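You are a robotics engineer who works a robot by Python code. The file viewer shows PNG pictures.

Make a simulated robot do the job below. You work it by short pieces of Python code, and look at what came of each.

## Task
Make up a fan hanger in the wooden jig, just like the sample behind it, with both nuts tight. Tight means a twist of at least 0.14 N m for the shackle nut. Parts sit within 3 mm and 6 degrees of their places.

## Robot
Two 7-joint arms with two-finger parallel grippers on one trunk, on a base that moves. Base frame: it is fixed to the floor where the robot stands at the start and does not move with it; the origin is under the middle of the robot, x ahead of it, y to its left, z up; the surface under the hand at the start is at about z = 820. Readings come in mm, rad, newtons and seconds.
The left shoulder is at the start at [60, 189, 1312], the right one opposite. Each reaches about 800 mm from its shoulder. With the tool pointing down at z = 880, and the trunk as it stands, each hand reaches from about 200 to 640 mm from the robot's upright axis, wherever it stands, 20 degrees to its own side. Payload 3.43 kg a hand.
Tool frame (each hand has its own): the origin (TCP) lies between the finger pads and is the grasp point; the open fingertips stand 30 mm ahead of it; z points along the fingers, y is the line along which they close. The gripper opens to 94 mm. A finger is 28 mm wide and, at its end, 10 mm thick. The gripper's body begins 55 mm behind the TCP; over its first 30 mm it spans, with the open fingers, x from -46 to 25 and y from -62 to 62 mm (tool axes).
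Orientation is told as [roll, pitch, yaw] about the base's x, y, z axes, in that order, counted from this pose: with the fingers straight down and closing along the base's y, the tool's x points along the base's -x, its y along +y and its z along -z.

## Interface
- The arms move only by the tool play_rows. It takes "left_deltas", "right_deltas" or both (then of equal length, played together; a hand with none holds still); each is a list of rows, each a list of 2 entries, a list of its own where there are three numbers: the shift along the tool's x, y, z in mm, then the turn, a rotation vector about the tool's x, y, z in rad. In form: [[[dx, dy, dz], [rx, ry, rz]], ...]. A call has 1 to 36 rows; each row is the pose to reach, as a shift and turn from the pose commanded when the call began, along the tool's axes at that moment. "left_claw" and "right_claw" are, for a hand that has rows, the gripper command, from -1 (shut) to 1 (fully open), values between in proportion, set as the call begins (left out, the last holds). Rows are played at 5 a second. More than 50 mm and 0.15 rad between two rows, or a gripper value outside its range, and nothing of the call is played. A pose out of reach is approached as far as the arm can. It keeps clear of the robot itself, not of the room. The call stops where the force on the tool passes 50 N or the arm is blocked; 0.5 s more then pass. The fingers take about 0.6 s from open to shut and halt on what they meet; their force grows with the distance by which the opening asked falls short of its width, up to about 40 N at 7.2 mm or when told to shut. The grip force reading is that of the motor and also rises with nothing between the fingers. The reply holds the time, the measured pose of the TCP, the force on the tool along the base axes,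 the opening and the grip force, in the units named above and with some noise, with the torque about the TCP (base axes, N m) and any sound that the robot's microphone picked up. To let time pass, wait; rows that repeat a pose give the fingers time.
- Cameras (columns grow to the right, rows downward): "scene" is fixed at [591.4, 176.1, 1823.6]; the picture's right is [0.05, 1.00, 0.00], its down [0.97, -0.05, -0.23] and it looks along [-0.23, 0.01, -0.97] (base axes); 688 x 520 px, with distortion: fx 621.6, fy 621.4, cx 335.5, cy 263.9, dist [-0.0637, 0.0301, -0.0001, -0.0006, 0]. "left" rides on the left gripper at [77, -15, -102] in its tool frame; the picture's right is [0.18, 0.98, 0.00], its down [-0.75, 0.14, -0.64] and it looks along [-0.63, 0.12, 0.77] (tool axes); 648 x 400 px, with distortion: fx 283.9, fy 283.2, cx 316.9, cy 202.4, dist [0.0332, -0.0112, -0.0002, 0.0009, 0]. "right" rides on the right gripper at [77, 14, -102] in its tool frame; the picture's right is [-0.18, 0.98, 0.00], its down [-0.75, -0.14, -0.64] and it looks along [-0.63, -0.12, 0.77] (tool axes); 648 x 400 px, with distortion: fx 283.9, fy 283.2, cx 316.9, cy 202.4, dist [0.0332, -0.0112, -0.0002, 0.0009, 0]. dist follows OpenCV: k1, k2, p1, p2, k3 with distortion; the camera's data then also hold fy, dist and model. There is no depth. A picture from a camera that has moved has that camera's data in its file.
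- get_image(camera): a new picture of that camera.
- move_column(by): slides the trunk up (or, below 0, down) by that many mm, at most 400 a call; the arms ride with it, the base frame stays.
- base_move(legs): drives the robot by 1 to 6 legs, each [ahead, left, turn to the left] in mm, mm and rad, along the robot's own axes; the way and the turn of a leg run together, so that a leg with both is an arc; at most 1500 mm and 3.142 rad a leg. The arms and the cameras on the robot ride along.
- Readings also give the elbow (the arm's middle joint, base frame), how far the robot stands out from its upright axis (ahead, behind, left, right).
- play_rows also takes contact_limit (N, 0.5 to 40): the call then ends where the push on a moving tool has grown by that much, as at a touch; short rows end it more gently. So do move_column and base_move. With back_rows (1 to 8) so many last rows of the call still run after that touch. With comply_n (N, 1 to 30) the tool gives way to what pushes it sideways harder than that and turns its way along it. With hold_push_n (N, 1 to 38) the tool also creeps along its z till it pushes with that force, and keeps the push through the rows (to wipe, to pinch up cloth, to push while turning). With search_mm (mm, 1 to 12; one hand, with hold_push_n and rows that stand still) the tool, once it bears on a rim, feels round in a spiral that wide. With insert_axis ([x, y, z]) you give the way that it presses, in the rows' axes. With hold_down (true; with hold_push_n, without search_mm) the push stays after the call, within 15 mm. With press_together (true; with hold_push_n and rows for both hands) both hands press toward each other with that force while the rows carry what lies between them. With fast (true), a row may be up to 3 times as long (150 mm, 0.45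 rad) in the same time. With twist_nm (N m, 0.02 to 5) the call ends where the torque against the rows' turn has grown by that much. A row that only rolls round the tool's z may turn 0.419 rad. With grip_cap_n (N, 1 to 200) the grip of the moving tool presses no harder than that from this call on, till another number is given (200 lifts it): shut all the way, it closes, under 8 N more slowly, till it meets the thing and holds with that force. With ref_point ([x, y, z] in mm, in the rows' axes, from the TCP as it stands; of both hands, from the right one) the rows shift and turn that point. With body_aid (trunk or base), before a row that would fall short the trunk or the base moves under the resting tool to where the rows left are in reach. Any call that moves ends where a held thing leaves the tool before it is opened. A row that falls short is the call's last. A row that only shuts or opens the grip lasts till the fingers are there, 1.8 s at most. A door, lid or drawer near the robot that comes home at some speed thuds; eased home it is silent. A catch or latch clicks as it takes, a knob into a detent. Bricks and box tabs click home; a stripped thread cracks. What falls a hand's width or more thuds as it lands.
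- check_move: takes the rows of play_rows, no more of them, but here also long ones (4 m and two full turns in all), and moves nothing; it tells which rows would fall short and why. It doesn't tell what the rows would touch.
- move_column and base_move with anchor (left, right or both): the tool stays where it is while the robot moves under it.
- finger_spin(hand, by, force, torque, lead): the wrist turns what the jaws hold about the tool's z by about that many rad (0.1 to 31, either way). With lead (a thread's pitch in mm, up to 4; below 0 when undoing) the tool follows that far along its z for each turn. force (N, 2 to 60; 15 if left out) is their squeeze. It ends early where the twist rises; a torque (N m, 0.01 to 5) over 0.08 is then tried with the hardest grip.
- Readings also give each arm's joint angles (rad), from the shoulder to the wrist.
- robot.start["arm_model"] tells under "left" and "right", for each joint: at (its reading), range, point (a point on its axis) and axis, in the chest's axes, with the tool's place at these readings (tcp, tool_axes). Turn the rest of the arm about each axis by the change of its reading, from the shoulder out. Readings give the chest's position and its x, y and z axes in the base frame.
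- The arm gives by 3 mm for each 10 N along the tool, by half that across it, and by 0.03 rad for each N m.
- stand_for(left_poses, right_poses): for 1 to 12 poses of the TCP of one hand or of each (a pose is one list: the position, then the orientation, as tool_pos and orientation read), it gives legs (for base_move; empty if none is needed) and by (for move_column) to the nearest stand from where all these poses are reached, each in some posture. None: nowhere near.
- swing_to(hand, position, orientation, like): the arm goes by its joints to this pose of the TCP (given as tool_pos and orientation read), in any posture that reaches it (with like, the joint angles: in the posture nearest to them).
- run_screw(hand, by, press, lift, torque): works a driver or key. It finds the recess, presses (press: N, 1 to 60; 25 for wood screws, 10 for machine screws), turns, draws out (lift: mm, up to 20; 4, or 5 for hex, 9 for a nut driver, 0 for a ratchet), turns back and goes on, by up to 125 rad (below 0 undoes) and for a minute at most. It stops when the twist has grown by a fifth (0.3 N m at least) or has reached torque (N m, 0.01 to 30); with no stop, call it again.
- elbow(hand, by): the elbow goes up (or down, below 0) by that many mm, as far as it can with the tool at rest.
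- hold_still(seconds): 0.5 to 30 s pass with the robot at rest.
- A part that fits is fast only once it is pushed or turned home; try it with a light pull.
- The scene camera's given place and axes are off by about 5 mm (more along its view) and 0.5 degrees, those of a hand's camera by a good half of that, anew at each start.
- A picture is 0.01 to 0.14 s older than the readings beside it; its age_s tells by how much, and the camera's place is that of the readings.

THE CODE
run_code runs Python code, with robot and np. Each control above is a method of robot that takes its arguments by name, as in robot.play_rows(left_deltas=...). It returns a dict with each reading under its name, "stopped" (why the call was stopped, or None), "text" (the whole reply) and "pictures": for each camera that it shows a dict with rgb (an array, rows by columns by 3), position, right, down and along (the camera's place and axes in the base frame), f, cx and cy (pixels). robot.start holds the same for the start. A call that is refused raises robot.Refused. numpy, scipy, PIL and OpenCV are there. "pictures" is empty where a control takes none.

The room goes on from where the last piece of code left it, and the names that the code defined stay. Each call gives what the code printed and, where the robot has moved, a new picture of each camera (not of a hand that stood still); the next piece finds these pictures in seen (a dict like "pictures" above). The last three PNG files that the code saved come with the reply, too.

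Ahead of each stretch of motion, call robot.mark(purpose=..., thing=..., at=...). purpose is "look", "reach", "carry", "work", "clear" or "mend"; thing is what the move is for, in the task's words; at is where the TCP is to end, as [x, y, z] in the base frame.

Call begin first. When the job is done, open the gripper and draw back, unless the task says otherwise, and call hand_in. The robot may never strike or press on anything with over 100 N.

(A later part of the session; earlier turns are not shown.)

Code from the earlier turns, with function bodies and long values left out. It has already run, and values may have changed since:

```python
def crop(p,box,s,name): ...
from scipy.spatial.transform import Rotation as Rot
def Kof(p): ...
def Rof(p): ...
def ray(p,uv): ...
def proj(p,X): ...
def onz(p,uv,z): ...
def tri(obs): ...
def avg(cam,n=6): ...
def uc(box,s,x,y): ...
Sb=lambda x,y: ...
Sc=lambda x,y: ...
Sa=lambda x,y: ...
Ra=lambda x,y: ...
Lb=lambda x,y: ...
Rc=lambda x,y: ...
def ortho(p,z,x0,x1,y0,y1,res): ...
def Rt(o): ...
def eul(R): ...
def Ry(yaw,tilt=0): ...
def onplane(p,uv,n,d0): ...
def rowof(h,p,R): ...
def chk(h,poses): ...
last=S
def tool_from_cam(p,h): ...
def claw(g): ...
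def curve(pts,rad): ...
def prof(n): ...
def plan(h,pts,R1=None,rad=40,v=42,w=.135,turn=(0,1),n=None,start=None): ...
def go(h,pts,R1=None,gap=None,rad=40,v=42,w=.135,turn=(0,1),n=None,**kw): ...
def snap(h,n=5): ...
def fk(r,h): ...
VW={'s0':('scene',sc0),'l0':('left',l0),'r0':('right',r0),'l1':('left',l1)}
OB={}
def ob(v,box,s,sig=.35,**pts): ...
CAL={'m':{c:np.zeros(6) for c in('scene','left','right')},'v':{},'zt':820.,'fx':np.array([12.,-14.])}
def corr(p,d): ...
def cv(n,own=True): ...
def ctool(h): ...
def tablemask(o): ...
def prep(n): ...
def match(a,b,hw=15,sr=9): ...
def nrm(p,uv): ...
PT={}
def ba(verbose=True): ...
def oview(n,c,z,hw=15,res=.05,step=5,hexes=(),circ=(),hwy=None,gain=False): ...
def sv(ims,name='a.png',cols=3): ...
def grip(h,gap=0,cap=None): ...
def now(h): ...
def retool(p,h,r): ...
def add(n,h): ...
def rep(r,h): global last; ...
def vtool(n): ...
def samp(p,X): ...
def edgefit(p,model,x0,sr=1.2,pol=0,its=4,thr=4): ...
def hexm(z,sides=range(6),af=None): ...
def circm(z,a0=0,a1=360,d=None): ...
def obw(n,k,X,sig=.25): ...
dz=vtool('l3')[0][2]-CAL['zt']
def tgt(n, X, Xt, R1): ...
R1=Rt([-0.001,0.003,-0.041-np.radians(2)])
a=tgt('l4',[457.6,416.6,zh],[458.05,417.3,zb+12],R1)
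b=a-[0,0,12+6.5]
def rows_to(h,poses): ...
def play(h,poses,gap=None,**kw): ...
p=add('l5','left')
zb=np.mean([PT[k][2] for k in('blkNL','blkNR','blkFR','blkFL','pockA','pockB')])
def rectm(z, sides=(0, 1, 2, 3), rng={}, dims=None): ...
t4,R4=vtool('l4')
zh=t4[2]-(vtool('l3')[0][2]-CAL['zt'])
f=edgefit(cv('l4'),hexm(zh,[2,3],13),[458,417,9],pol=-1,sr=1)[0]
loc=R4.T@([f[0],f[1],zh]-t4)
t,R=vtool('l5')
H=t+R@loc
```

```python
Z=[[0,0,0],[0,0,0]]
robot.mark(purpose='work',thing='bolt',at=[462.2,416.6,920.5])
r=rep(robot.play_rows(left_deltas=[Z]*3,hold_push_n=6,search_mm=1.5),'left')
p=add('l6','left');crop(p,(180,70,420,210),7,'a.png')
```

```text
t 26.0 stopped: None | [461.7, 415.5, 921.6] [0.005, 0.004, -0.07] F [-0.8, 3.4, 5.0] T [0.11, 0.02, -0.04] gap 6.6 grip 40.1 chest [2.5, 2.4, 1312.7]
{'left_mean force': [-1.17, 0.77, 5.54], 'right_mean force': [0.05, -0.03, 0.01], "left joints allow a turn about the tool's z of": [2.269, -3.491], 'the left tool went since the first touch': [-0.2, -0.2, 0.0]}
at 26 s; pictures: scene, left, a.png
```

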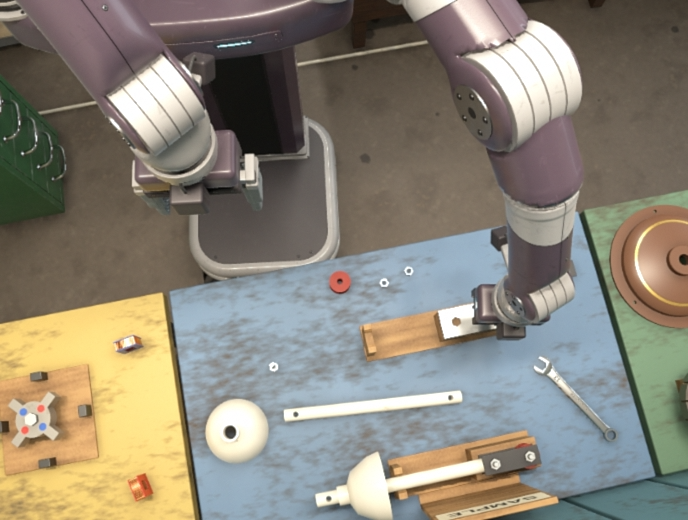

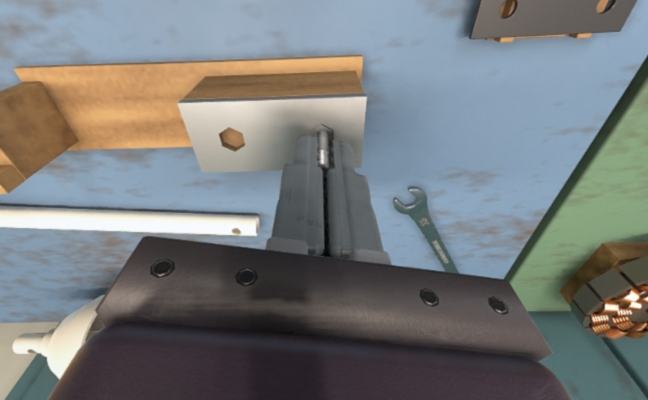

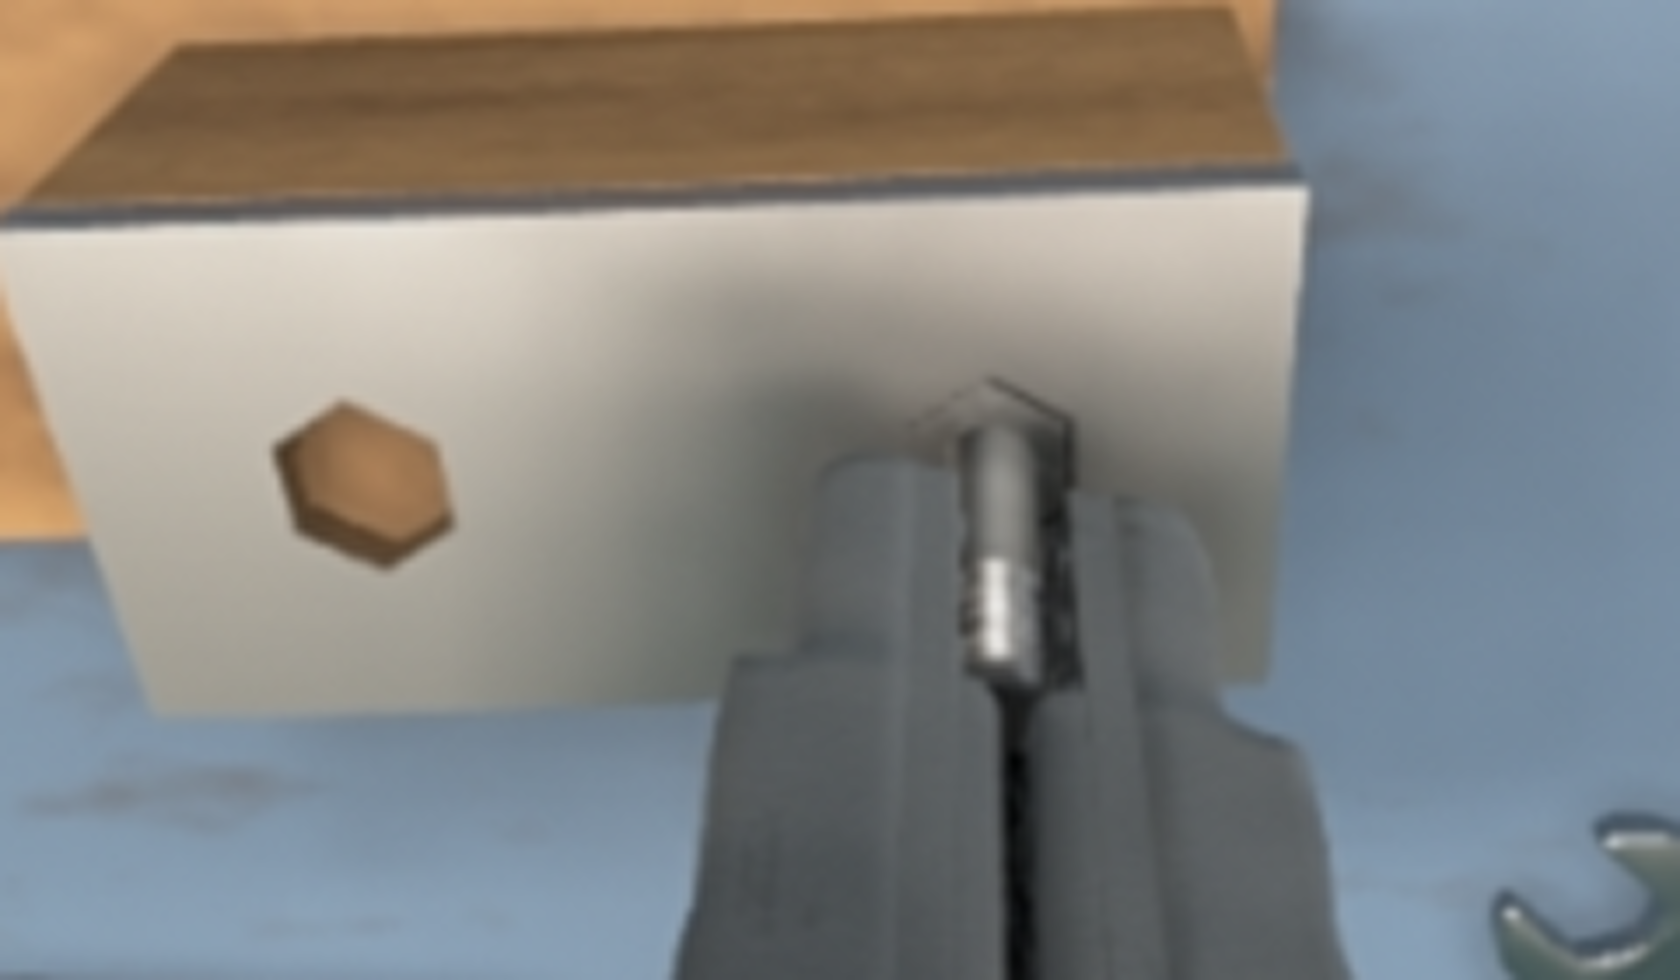

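```python
sv([oview(n,(516,75),822,hw=15,gain=True,hexes=[(515.7,75.5,13,8)]) for n in('s0','l0','r0')],'b.png')
def both(lp,lR,rp,rR,lk={},rk={}):
    a=plan('left',lp,lR,**lk);b=plan('right',rp,rR,**rk);n=max(len(a),len(b))
    return a+[a[-1]]*(n-len(a)),b+[b[-1]]*(n-len(b))
La,Rb=both([[461.7,415.7,990],[519,75.5,965],[519,75.5,873]],Ry(0),[[400,-190,1150]],Ry(0),dict(rad=[45,55],turn=(.1,.8)))
print(len(La),robot.check_move(left_deltas=La,right_deltas=Rb)['text'])
```

```text
14 every row is in reach
at 26 s; pictures: scene, b.png
```

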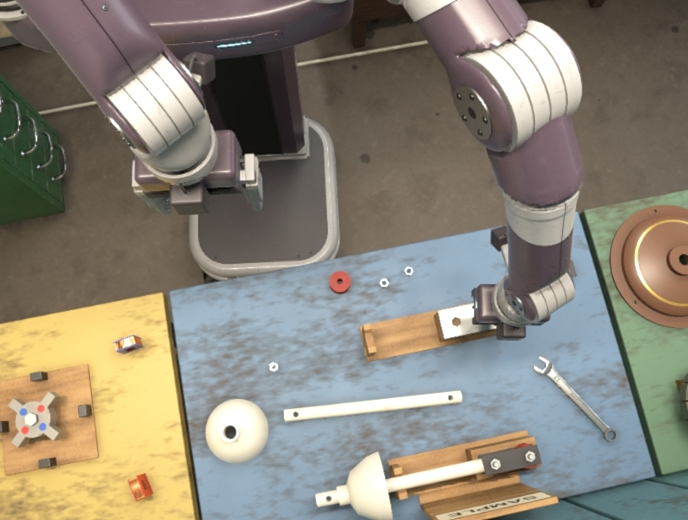

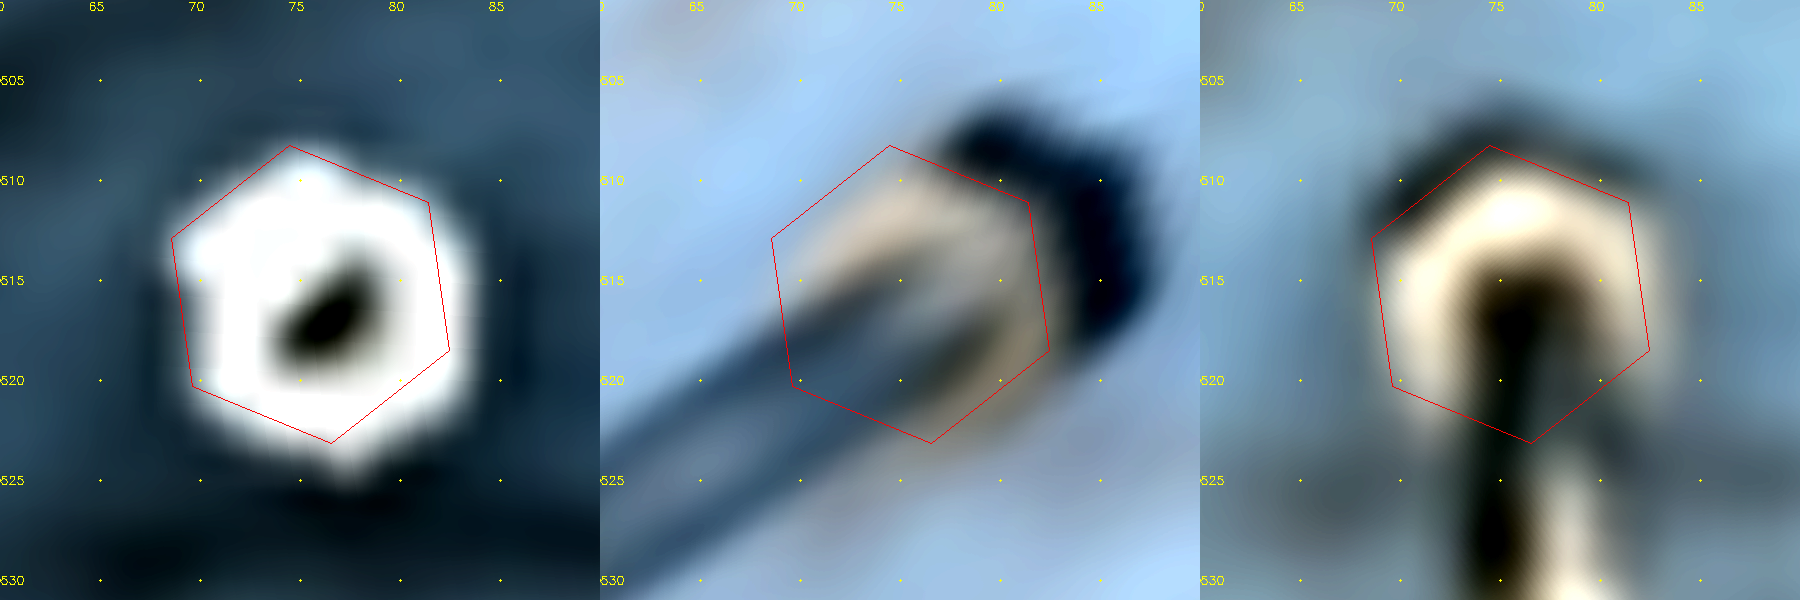

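```python
robot.mark(purpose='clear',thing='bolt',at=[461.7,415.5,921.6])
grip('left',26)
robot.mark(purpose='reach',thing='second bolt',at=[520,76.2,873])
La,Rb=both([[461.7,416,990],[520,76.2,975],[520,76.2,912]],Ry(0),[[400,-190,1150]],Ry(0),dict(rad=[45,55],turn=(.1,.8)))
rep(robot.play_rows(left_deltas=La,right_deltas=Rb),'left')
p=add('l7','left');add('r1','right')
print([match('l7',b) for b in('l0','r0','s0')],[match('r1',b) for b in('r0','s0')])
ba(False)
print(vtool('l7')[0],edgefit(cv('l7'),hexm(822,[2,3],13),[516.3,76.4,8],pol=-1))
sv([oview('l7',(516,76),822,hexes=[(516.3,76.4,13,8)]),oview('l7',(516,76),859,circ=[(516.3,76.4,8)])])
```

```text
t 27.0 stopped: None | [462.2, 414.9, 920.9] [0.002, 0.007, -0.069] F [-0.4, -0.1, -0.1] T [0.0, 0.0, -0.01] gap 26.6 grip 0.1 chest [3.3, 1.6, 1312.0]
{'left_mean force': [-0.09, 0.36, 0.16], 'right_mean force': [0.11, -0.2, 0.21], "left joints allow a turn about the tool's z of": [2.269, -3.491]}
t 30.8 stopped: None | [513.8, 76.5, 910.7] [-0.002, -0.002, -0.013] F [0.1, -0.5, -0.2] T [0.0, 0.01, 0.02] gap 26.6 grip 0.1 chest [2.4, -1.5, 1312.1]
{"left joints allow a turn about the tool's z of": [3.142, -2.618], "right joints allow a turn about the tool's z of": [2.967, -2.967]}
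[9, 11, 28] [35, 42]
pt rms 0.4794547186972218 []
scene [-2.549 -0.415 -3.009  4.681 -1.285  0.174]
left [-0.467 -2.508  1.578  0.993 -1.697 -1.851]
right [-1.243 -0.85   4.325  0.517 -4.049 -4.336]
zt 816.6738918476984 [ 13.111 -13.135]
l6 [ 0.  0. -0. -0. -0.  0.]
l7 [-0.863  0.151  0.198 -0.148 -0.499 -0.16 ]
r1 [ 0.742 -0.284  0.083  0.327  0.333 -0.161]
[514.212  75.63  910.659] (array([516.507,  76.228,   9.574]), 0.03, 14, 14)
at 31 s; pictures: scene, right, left, a.png
```

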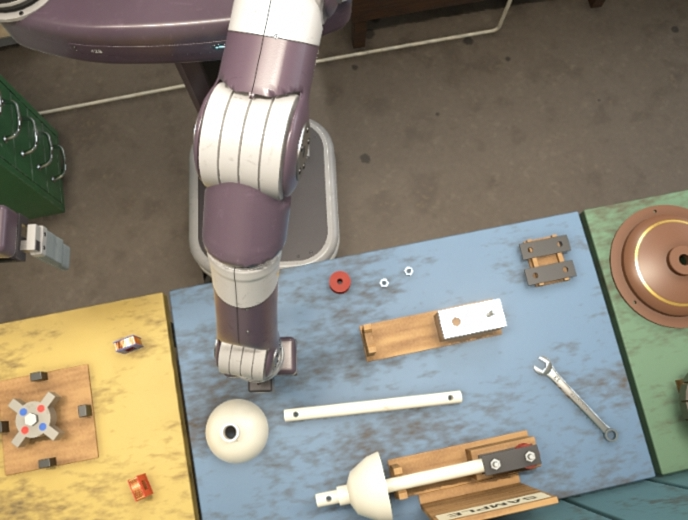

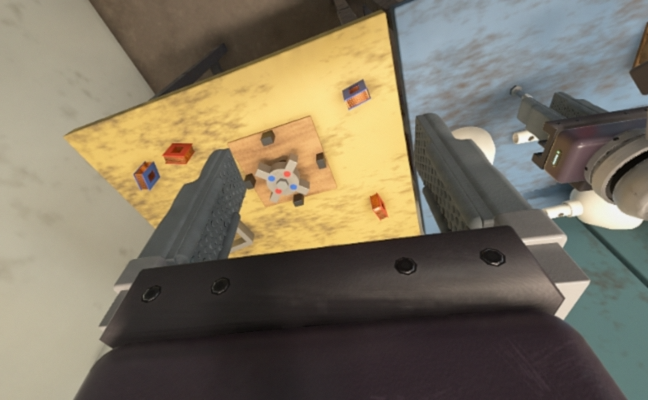

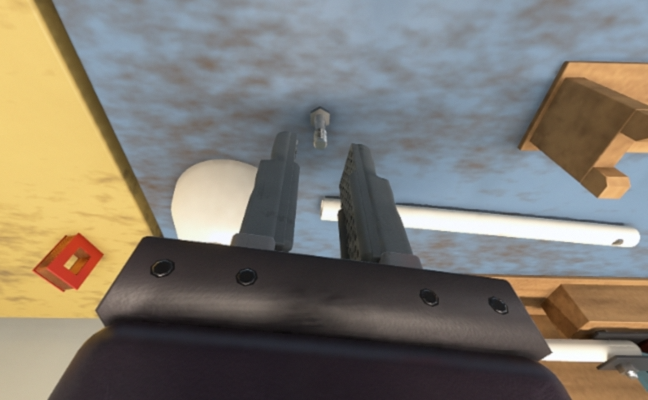

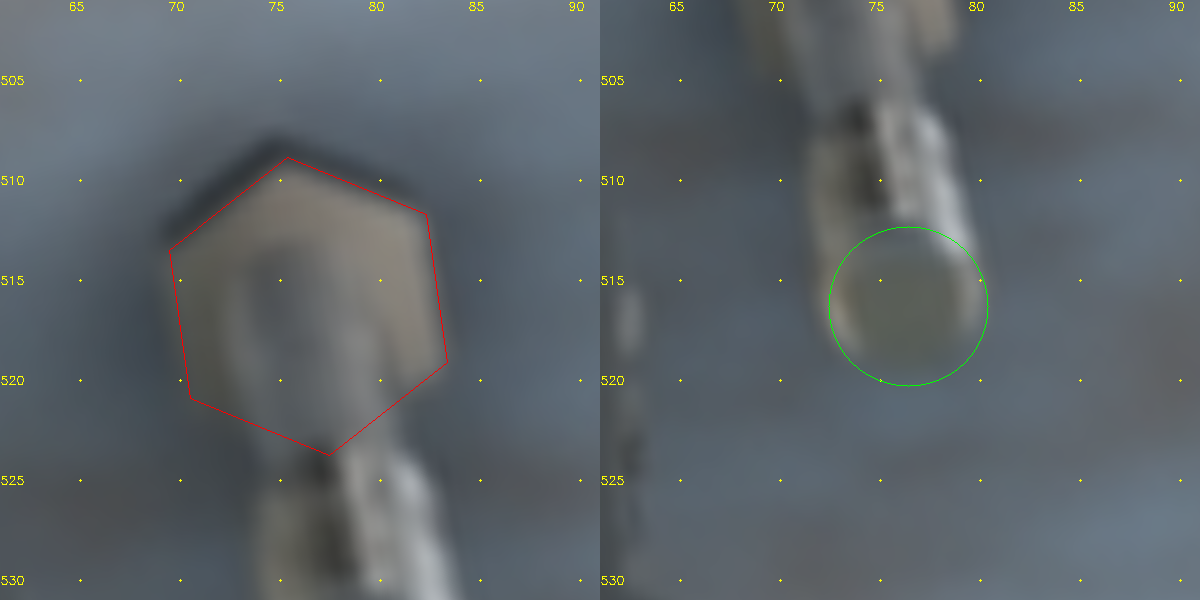

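```python
RC={'left':Rt([0,-0.003,-0.009]),'right':Rt([0.003,-0.002,0])}
def now(h): return np.array(last[h+'_tool_pos'],float),RC[h]
def meas(h): return np.array(last[h+'_tool_pos'],float),Rt(last[h+'_orientation'])
def run(h,rows,gap=None,**kw):
    a={h+'_deltas':rows}
    if gap is not None: a[h+'_claw']=claw(gap)
    r=rep(robot.play_rows(**a,**kw),h)
    R=RC[h]@Rot.from_rotvec(rows[-1][1]).as_matrix()
    RC[h]=R if Rot.from_matrix(R.T@meas(h)[1]).magnitude()<.025 else meas(h)[1]
    return r
def go(h,pts,R1=None,gap=None,rad=40,v=42,w=.135,turn=(0,1),n=None,**kw): return run(h,plan(h,pts,R1,rad,v,w,turn,n),gap,**kw)
def play(h,poses,gap=None,**kw): return run(h,rows_to(h,poses),gap,**kw)
print(last['right_tool_pos'],last['right_orientation'])
go('left',[[519.6,76.8,892],[519.6,76.8,873]],Ry(0),v=18,rad=10)
grip('left')
add('l8','left')
robot.mark(purpose='carry',thing='second bolt',at=[469.3,365.6,921.6])
go('left',[[519.6,76.8,975],[469.3,365.6,985],[469.3,365.6,950]],Ry(-0.02),rad=[50,32])
p=add('l9','left');crop(p,(230,60,500,200),7,'a.png')
```

```text
[397.3, -192.9, 1151.7] [-0.001, 0.002, 0.0]
t 31.8 stopped: None | [520.5, 76.1, 873.1] [0.0, -0.002, -0.005] F [-0.2, -0.5, 0.4] T [0.03, -0.01, -0.02] gap 26.6 grip 0.0 chest [2.5, -1.4, 1312.1]
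{"left joints allow a turn about the tool's z of": [3.142, -2.618]}
t 32.4 stopped: None | [520.5, 75.8, 873.4] [0.0, -0.002, -0.005] F [0.0, 0.6, 0.0] T [0.02, 0.0, 0.01] gap 6.4 grip 39.9 chest [2.4, -1.5, 1312.1]
{'left_mean force': [-0.05, -0.01, -0.21], 'right_mean force': [-0.06, -0.1, 0.31], "left joints allow a turn about the tool's z of": [3.142, -2.618]}
t 36.0 stopped: None | [470.6, 366.0, 948.8] [0.0, 0.0, -0.022] F [0.4, 0.1, 0.0] T [0.0, -0.01, 0.0] gap 6.4 grip 40.5 chest [2.0, 1.8, 1312.1]
{"left joints allow a turn about the tool's z of": [2.443, -3.316]}
at 36 s; pictures: scene, left, a.png
```

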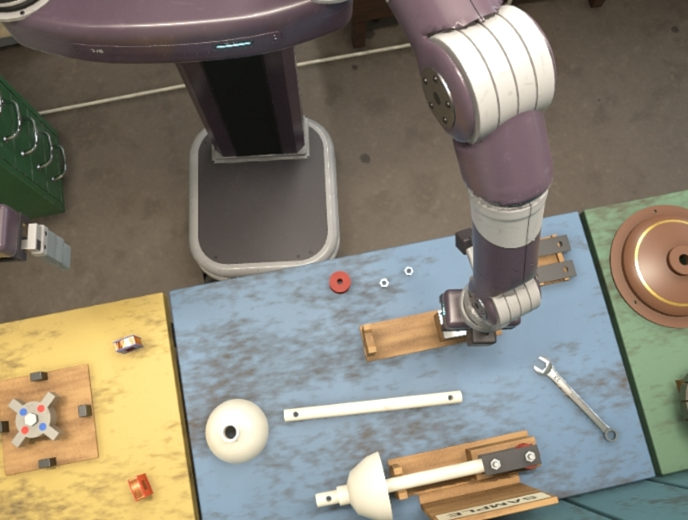

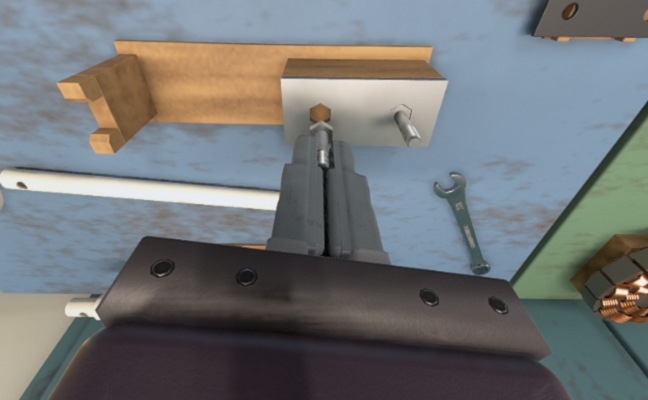

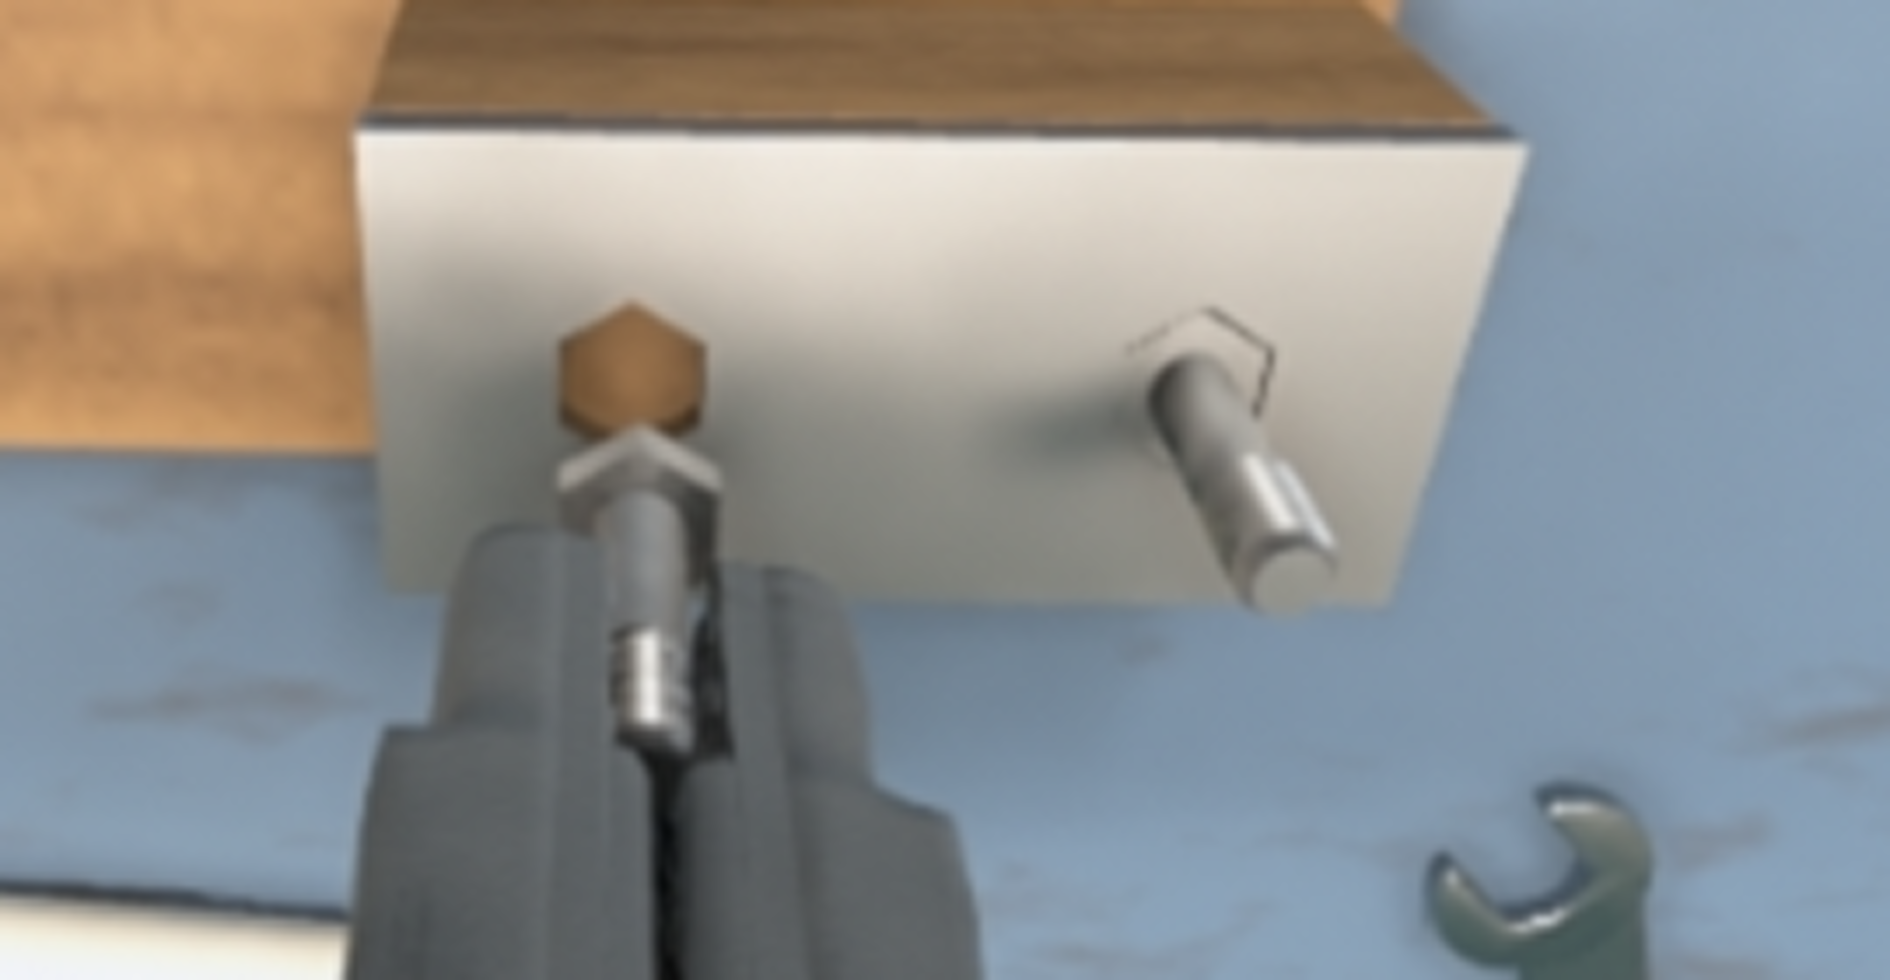

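```python
VW_old={'l6':VW.pop('l6')}
ob('l9',(230,60),7,blkNL=(355,130),blkNR=(1530,146),blkFR=(1391,605),blkFL=(388,592),pockA=(632,378))
print([match('l9',b) for b in('l0','l4','s0')],[match('l8',b) for b in('l7','s0')])
ba(False)
zb=np.mean([PT[k][2] for k in('blkNL','blkNR','blkFR','blkFL','pockA','pockB')]);print(zb)
t,R=vtool('l9');dz=vtool('l8')[0][2]-CAL['zt'];zh=t[2]-dz;print(t,dz,zh)
pk=edgefit(cv('l9'),hexm(zb,[1,2,3,4],13.5),[*PT['pockA'][:2],8]);print(pk)
print(edgefit(cv('l9'),rectm(zb,rng={0:(0.05,.25)}),[461.8,391.5,8.4,44,100],sr=.8))
hb=edgefit(cv('l9'),hexm(zh,[2,3],13),[t[0]-3.6,t[1]+.4,9],pol=-1,sr=1);print('bottom',hb)
print('top',edgefit(cv('l9'),hexm(zh+5.2,[2,3],13),hb[0],pol=1,sr=1))
print('l8',edgefit(cv('l8'),hexm(CAL['zt']+5.2,[2,3],13),[516.5,76.2,9],pol=-1,sr=1),vtool('l8')[0])
```

```text
[62, 46, 62] [28, 29]
pt rms 0.5284614090973808 []
scene [-2.547 -0.397 -2.98   4.609 -1.323  0.081]
left [-0.466 -2.495  1.551  1.137 -1.613 -1.977]
right [-1.24  -0.85   4.415  0.526 -3.997 -4.422]
zt 816.5403309827744 [ 13.122 -13.128]
r1 [ 0.701 -0.267  0.097  0.281  0.283 -0.171]
l8 [ 0.109 -0.158  0.034  0.68  -0.179 -0.729]
l9 [ 0.101  0.384 -1.003 -0.222  0.385  0.098]
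870.1472917571418
[470.252 366.094 949.833] 56.67755763416494 893.155702640145
(array([465.76 , 365.845,   7.481]), 0.09, 28, 28)
(array([461.873, 391.518,   8.44 ,  44.131, 100.275]), 0.09, 64, 64)
bottom (array([466.763, 366.448,   8.432]), 0.04, 14, 14)
top (array([466.717, 366.3  ,   8.939]), 0.05, 14, 14)
l8 (array([516.708,  76.09 ,   8.651]), 0.05, 14, 14) [520.321  75.853 873.218]
at 36 s; pictures: none, as the robot has not moved
```

```python
p0,R1=now('left');a=p0+[-1.15,-0.6,-(zh-zb)]
play('left',[(a+[0,0,d],R1) for d in(18,13,8,4,1,-1.5,-3.5,-5.5,-7)],contact_limit=6)
p=add('l10','left');crop(p,(230,70,500,210),7,'a.png')
```

```text
t 38.7 stopped: stopped in row 9 (left hand): the force on the tool changed by as much as was asked; the commanded pose now lies on the row's line, as far along as the tool got | [469.4, 364.3, 920.8] [0.0, 0.0, -0.022] F [1.4, -0.5, 0.7] T [0.01, 0.0, 0.01] gap 6.4 grip 40.1 chest [1.9, 1.7, 1312.0]
{"left joints allow a turn about the tool's z of": [2.443, -3.316], 'stopped in row 9 (left hand)': "the force on the tool changed by as much as was asked; the commanded pose now lies on the row's line, as far along as the tool got"}
at 39 s; pictures: scene, left, a.png
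```

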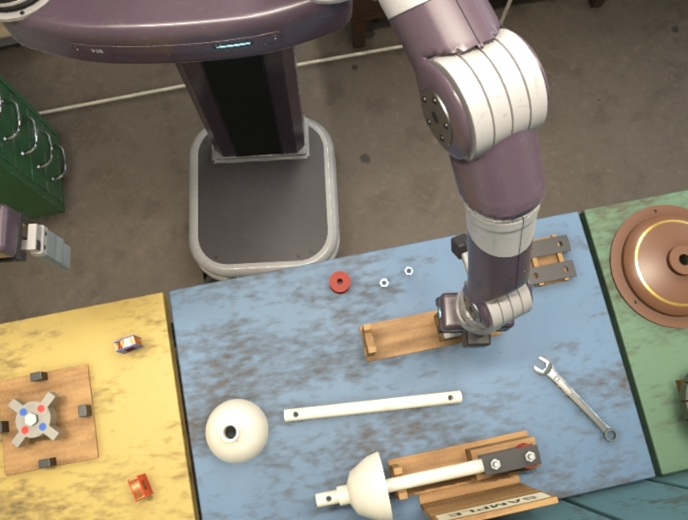

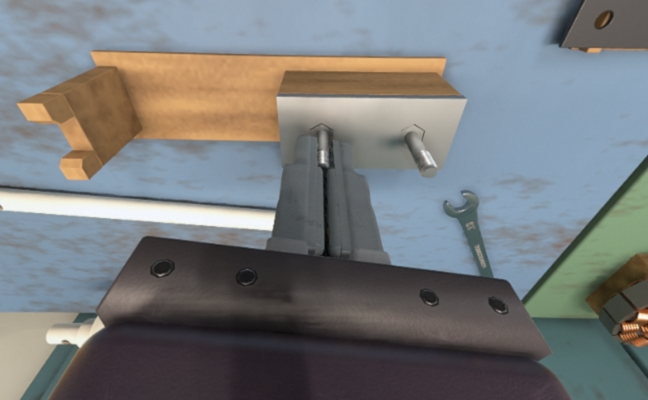

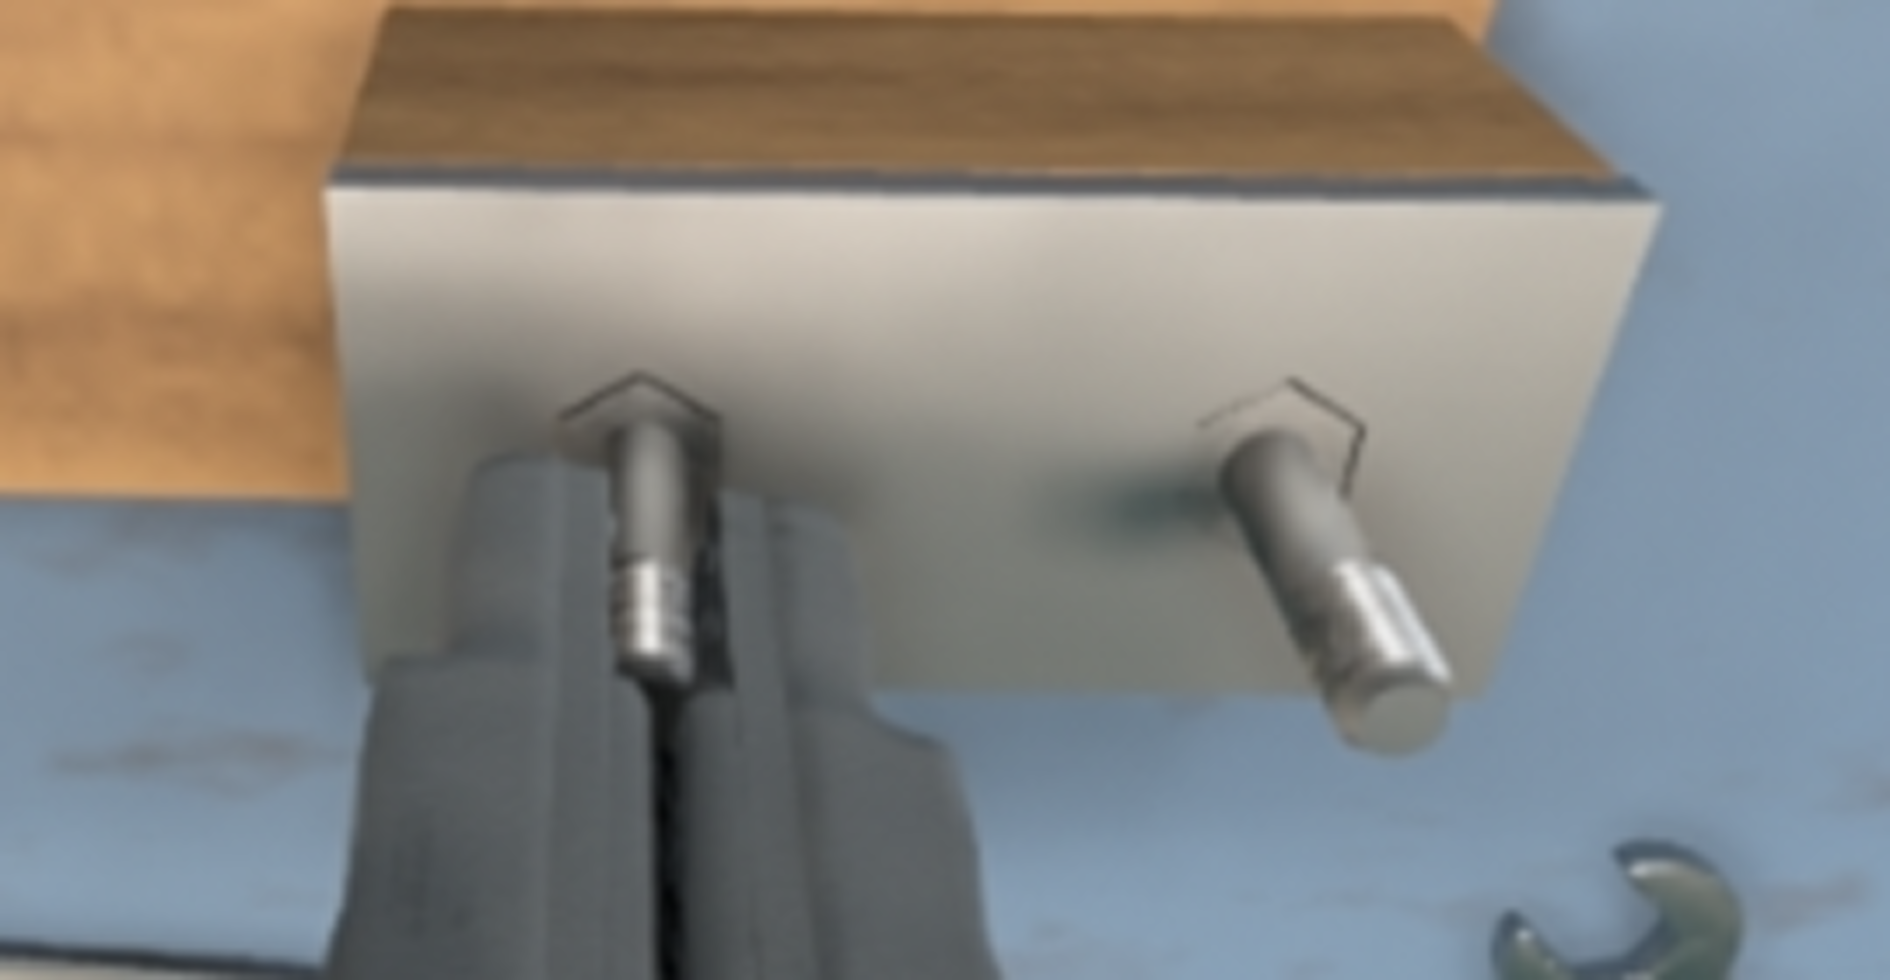

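```python
ob('l10',(230,70),7,blkNL=(327,187),blkNR=(1663,204),blkFR=(1484,698),tipB=(1396,717))
ob('l9',(230,60),7,tipB=(1288,581))
print([match('l10',b) for b in('l9','l5','s0')])
ba(False)
print(PT['tipB'])
PL={}
for q in('p1','p2'):
    c=np.mean([PT[q+k] for k in('a','b','c','d','h1','h2')],0);print(q,c,[round(PT[q+k][2],1) for k in('a','b','c','d','h1','h2')])
    for n in('l0','l1'):
        f=edgefit(cv(n),rectm(c[2]),[c[0],c[1],8.3,28,84],sr=1);print(n,f,[edgefit(cv(n),circm(c[2],100,260),[*PT[q+k][:2],9.3])[0] for k in('h1','h2')])
    PL[q]=c
sv([oview('l1',(366,537),831,hw=48,hwy=55,res=.1,step=10)],'a.png')
sv([oview(n,PT['reel'],PT['reel'][2],hw=30,res=.1,step=10) for n in('l0','s0','r0')],'b.png');print(PT['reel'])
crop(VW['l7'][1],(480,260,648,400),8,'c.png')
```

```text
[61, 39, 46]
pt rms 0.5266969126892922 []
scene [-2.648 -0.362 -2.83   4.633 -1.295  0.163]
left [-0.463 -2.486  1.544  1.135 -1.611 -1.967]
right [-1.233 -0.878  4.469  0.57  -4.058 -4.374]
zt 816.4643719606161 [ 13.119 -13.125]
l8 [ 0.044 -0.236  0.076  0.737 -0.255 -0.727]
l9 [ 0.013  0.305 -0.933 -0.22   0.335  0.153]
l10 [ 0.889  0.678 -0.478 -0.427  0.594 -0.313]
[459.343 417.692 904.543]
p1 [343.541 534.696 831.085] [np.float64(830.5), np.float64(831.3), np.float64(831.7), np.float64(830.5), np.float64(831.2), np.float64(831.2)]
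l0 (array([343.33 , 534.462,   8.598,  29.084,  84.811]), 0.26, 64, 64) [array([346.058, 508.389,   6.89 ]), array([339.75 , 560.572,   9.136])]
l1 (array([343.595, 534.796,   8.626,  27.908,  83.761]), 0.24, 62, 64) [array([346.508, 508.536,   6.91 ]), array([339.374, 560.664,   8.18 ])]
p2 [387.298 538.024 831.078] [np.float64(830.5), np.float64(831.5), np.float64(831.1), np.float64(831.0), np.float64(831.3), np.float64(831.1)]
l0 (array([387.595, 537.872,   8.621,  27.403,  84.497]), 0.26, 61, 64) [array([390.436, 512.489,   9.135]), array([384.214, 564.067,   9.677])]
l1 (array([387.404, 538.098,   8.204,  27.784,  83.738]), 0.16, 56, 64) [array([391.508, 512.422,   9.147]), array([383.928, 563.814,   9.249])]
[384.843 189.166 835.221]
at 39 s; pictures: a.png, b.png, c.png
```

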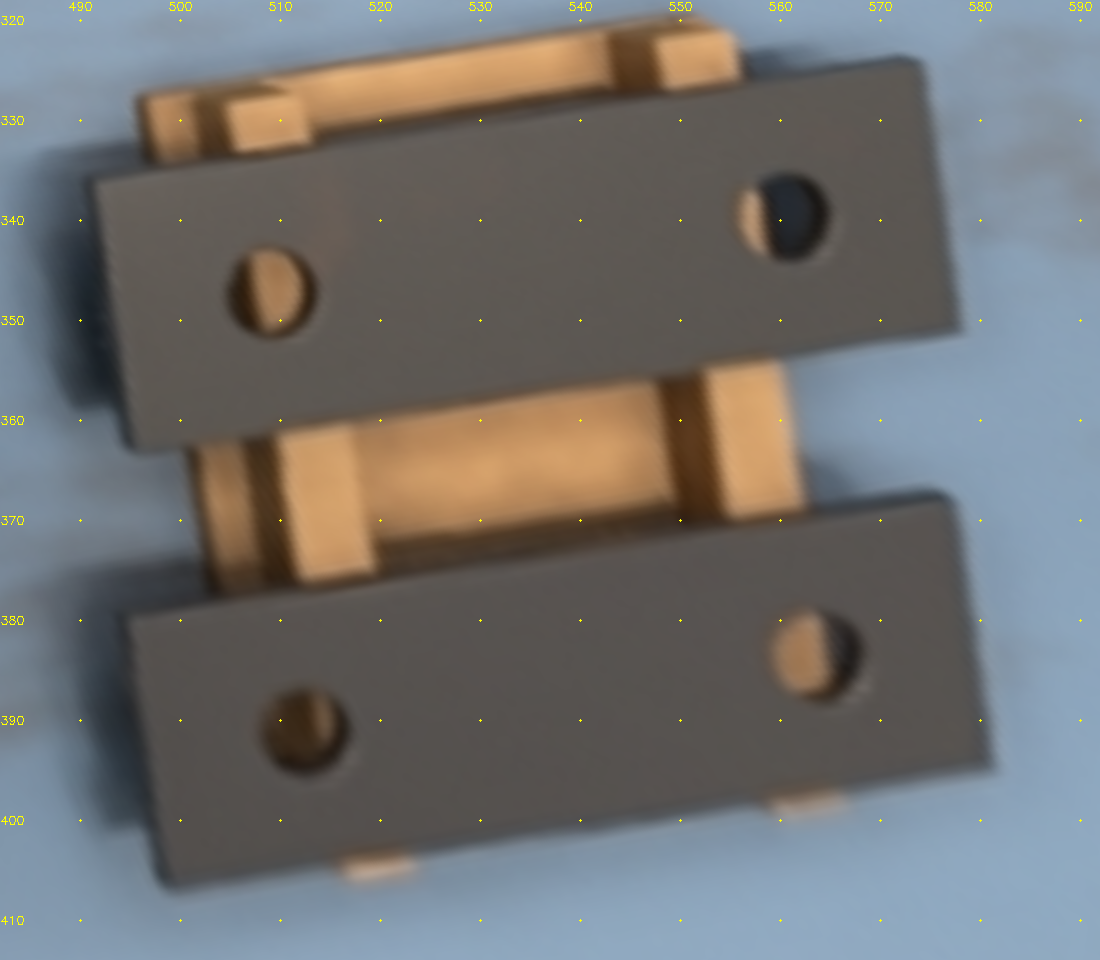

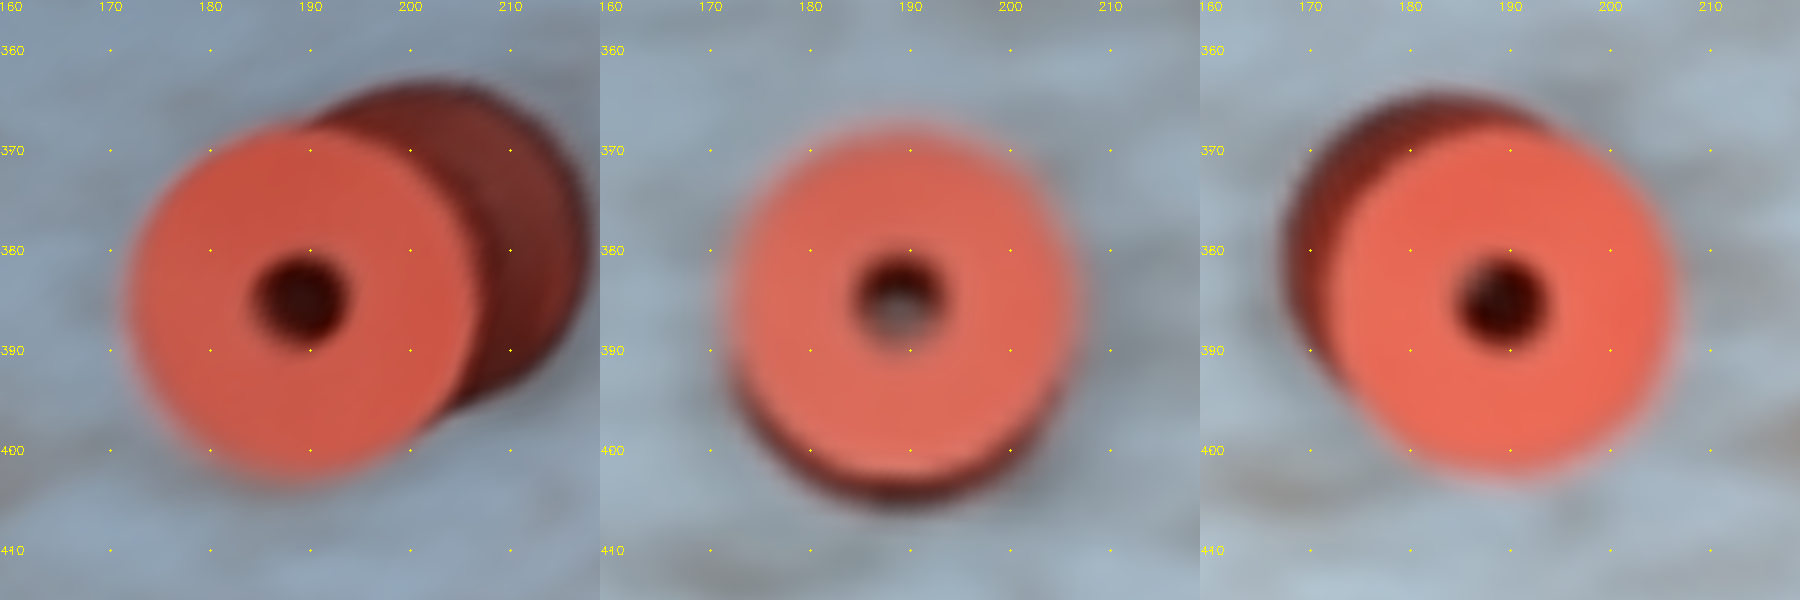

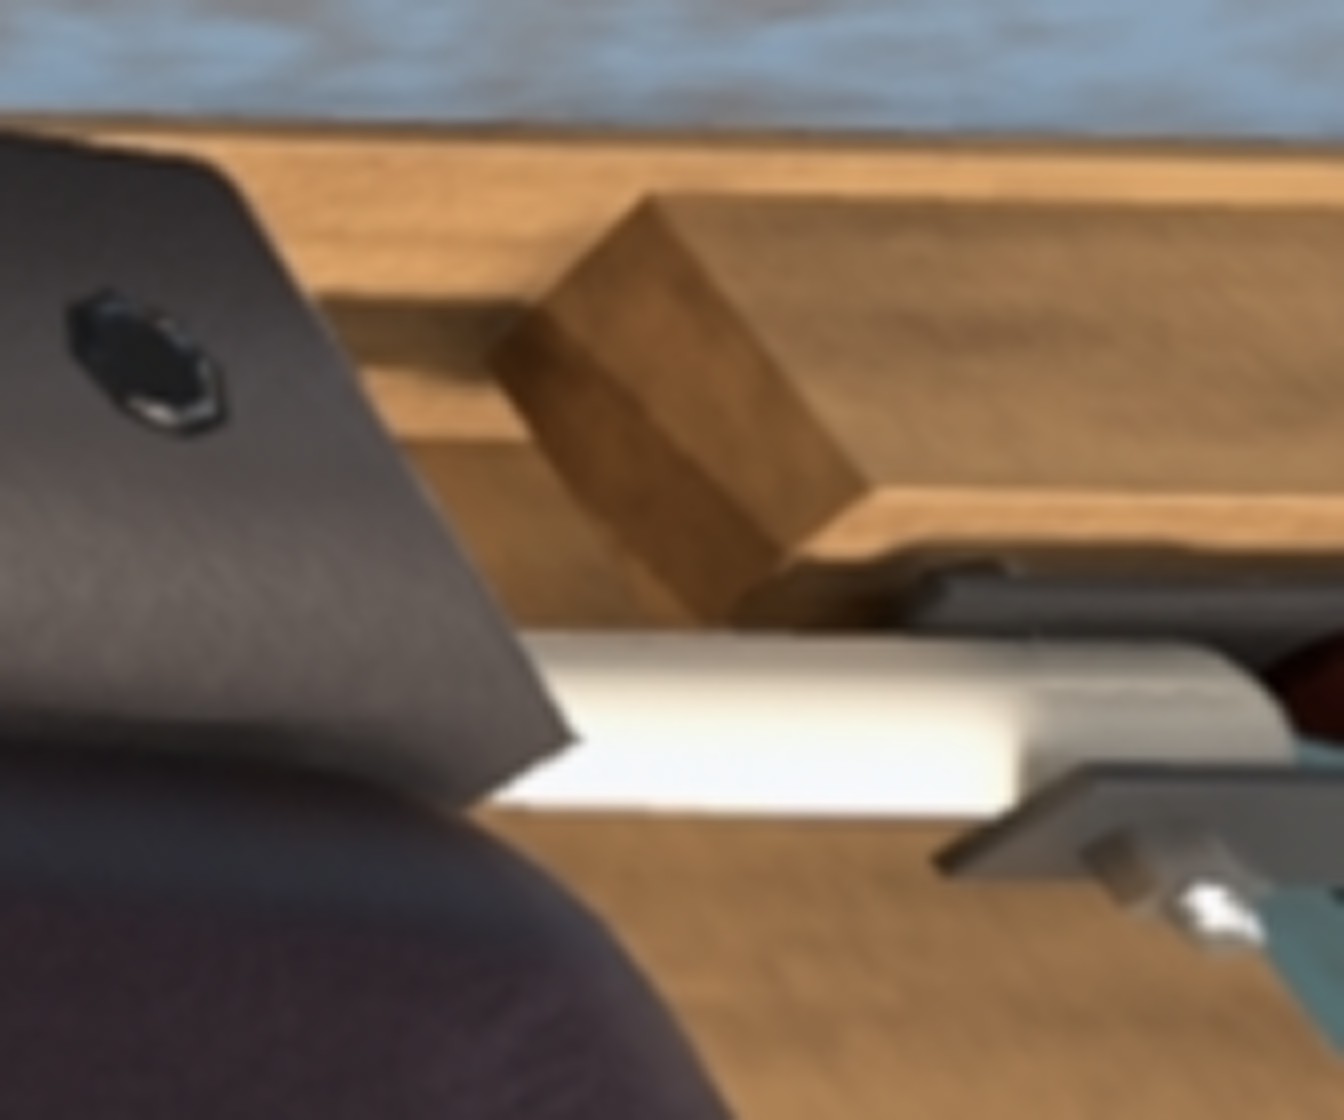

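```python
YJ=np.radians(8.4)
robot.mark(purpose='clear',thing='second bolt',at=list(last['left_tool_pos']))
grip('left',30)
robot.mark(purpose='reach',thing='lower shackle plate',at=[387.3,538,856])
p0=now('left')[0]
go('left',[[p0[0],p0[1],985],[402,495,975],[387.3,538,905]],Ry(YJ),gap=50,rad=[35,45],turn=(.15,.9),v=36)
p=add('l11','left')
print([match('l11',b) for b in('l1','l0','s0')])
crop(p,(200,10,450,180),7,'a.png')
print(edgefit(cv('l11'),rectm(831,[1,2,3]),[387.3,538,8.3,28,84],sr=1.5),edgefit(cv('l11'),rectm(831),[343.5,534.7,8.5,28,84],sr=1.5))
```

```text
t 39.2 stopped: None | [469.3, 363.8, 920.6] [0.0, 0.0, -0.022] F [0.1, 1.2, 0.7] T [-0.01, -0.03, 0.02] gap 30.3 grip 0.0 chest [2.2, 1.8, 1312.0]
{'left_mean force': [0.33, -0.1, 0.26], 'right_mean force': [0.0, 0.12, 0.1], "left joints allow a turn about the tool's z of": [2.443, -3.316]}
t 41.7 stopped: None | [387.7, 539.5, 907.9] [-0.002, -0.002, 0.145] F [0.2, 0.0, -1.0] T [0.03, 0.01, -0.01] gap 50.6 grip 0.0 chest [1.8, 1.8, 1312.8]
{"left joints allow a turn about the tool's z of": [2.269, -3.665]}
[1, 4, 6]
(array([413.453, 542.447,   8.872,  79.313,  84.425]), 0.37, 39, 48) (array([344.751, 535.334,   8.288,  27.768,  84.544]), 0.22, 64, 64)
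at 42 s; pictures: scene, left, a.png
```

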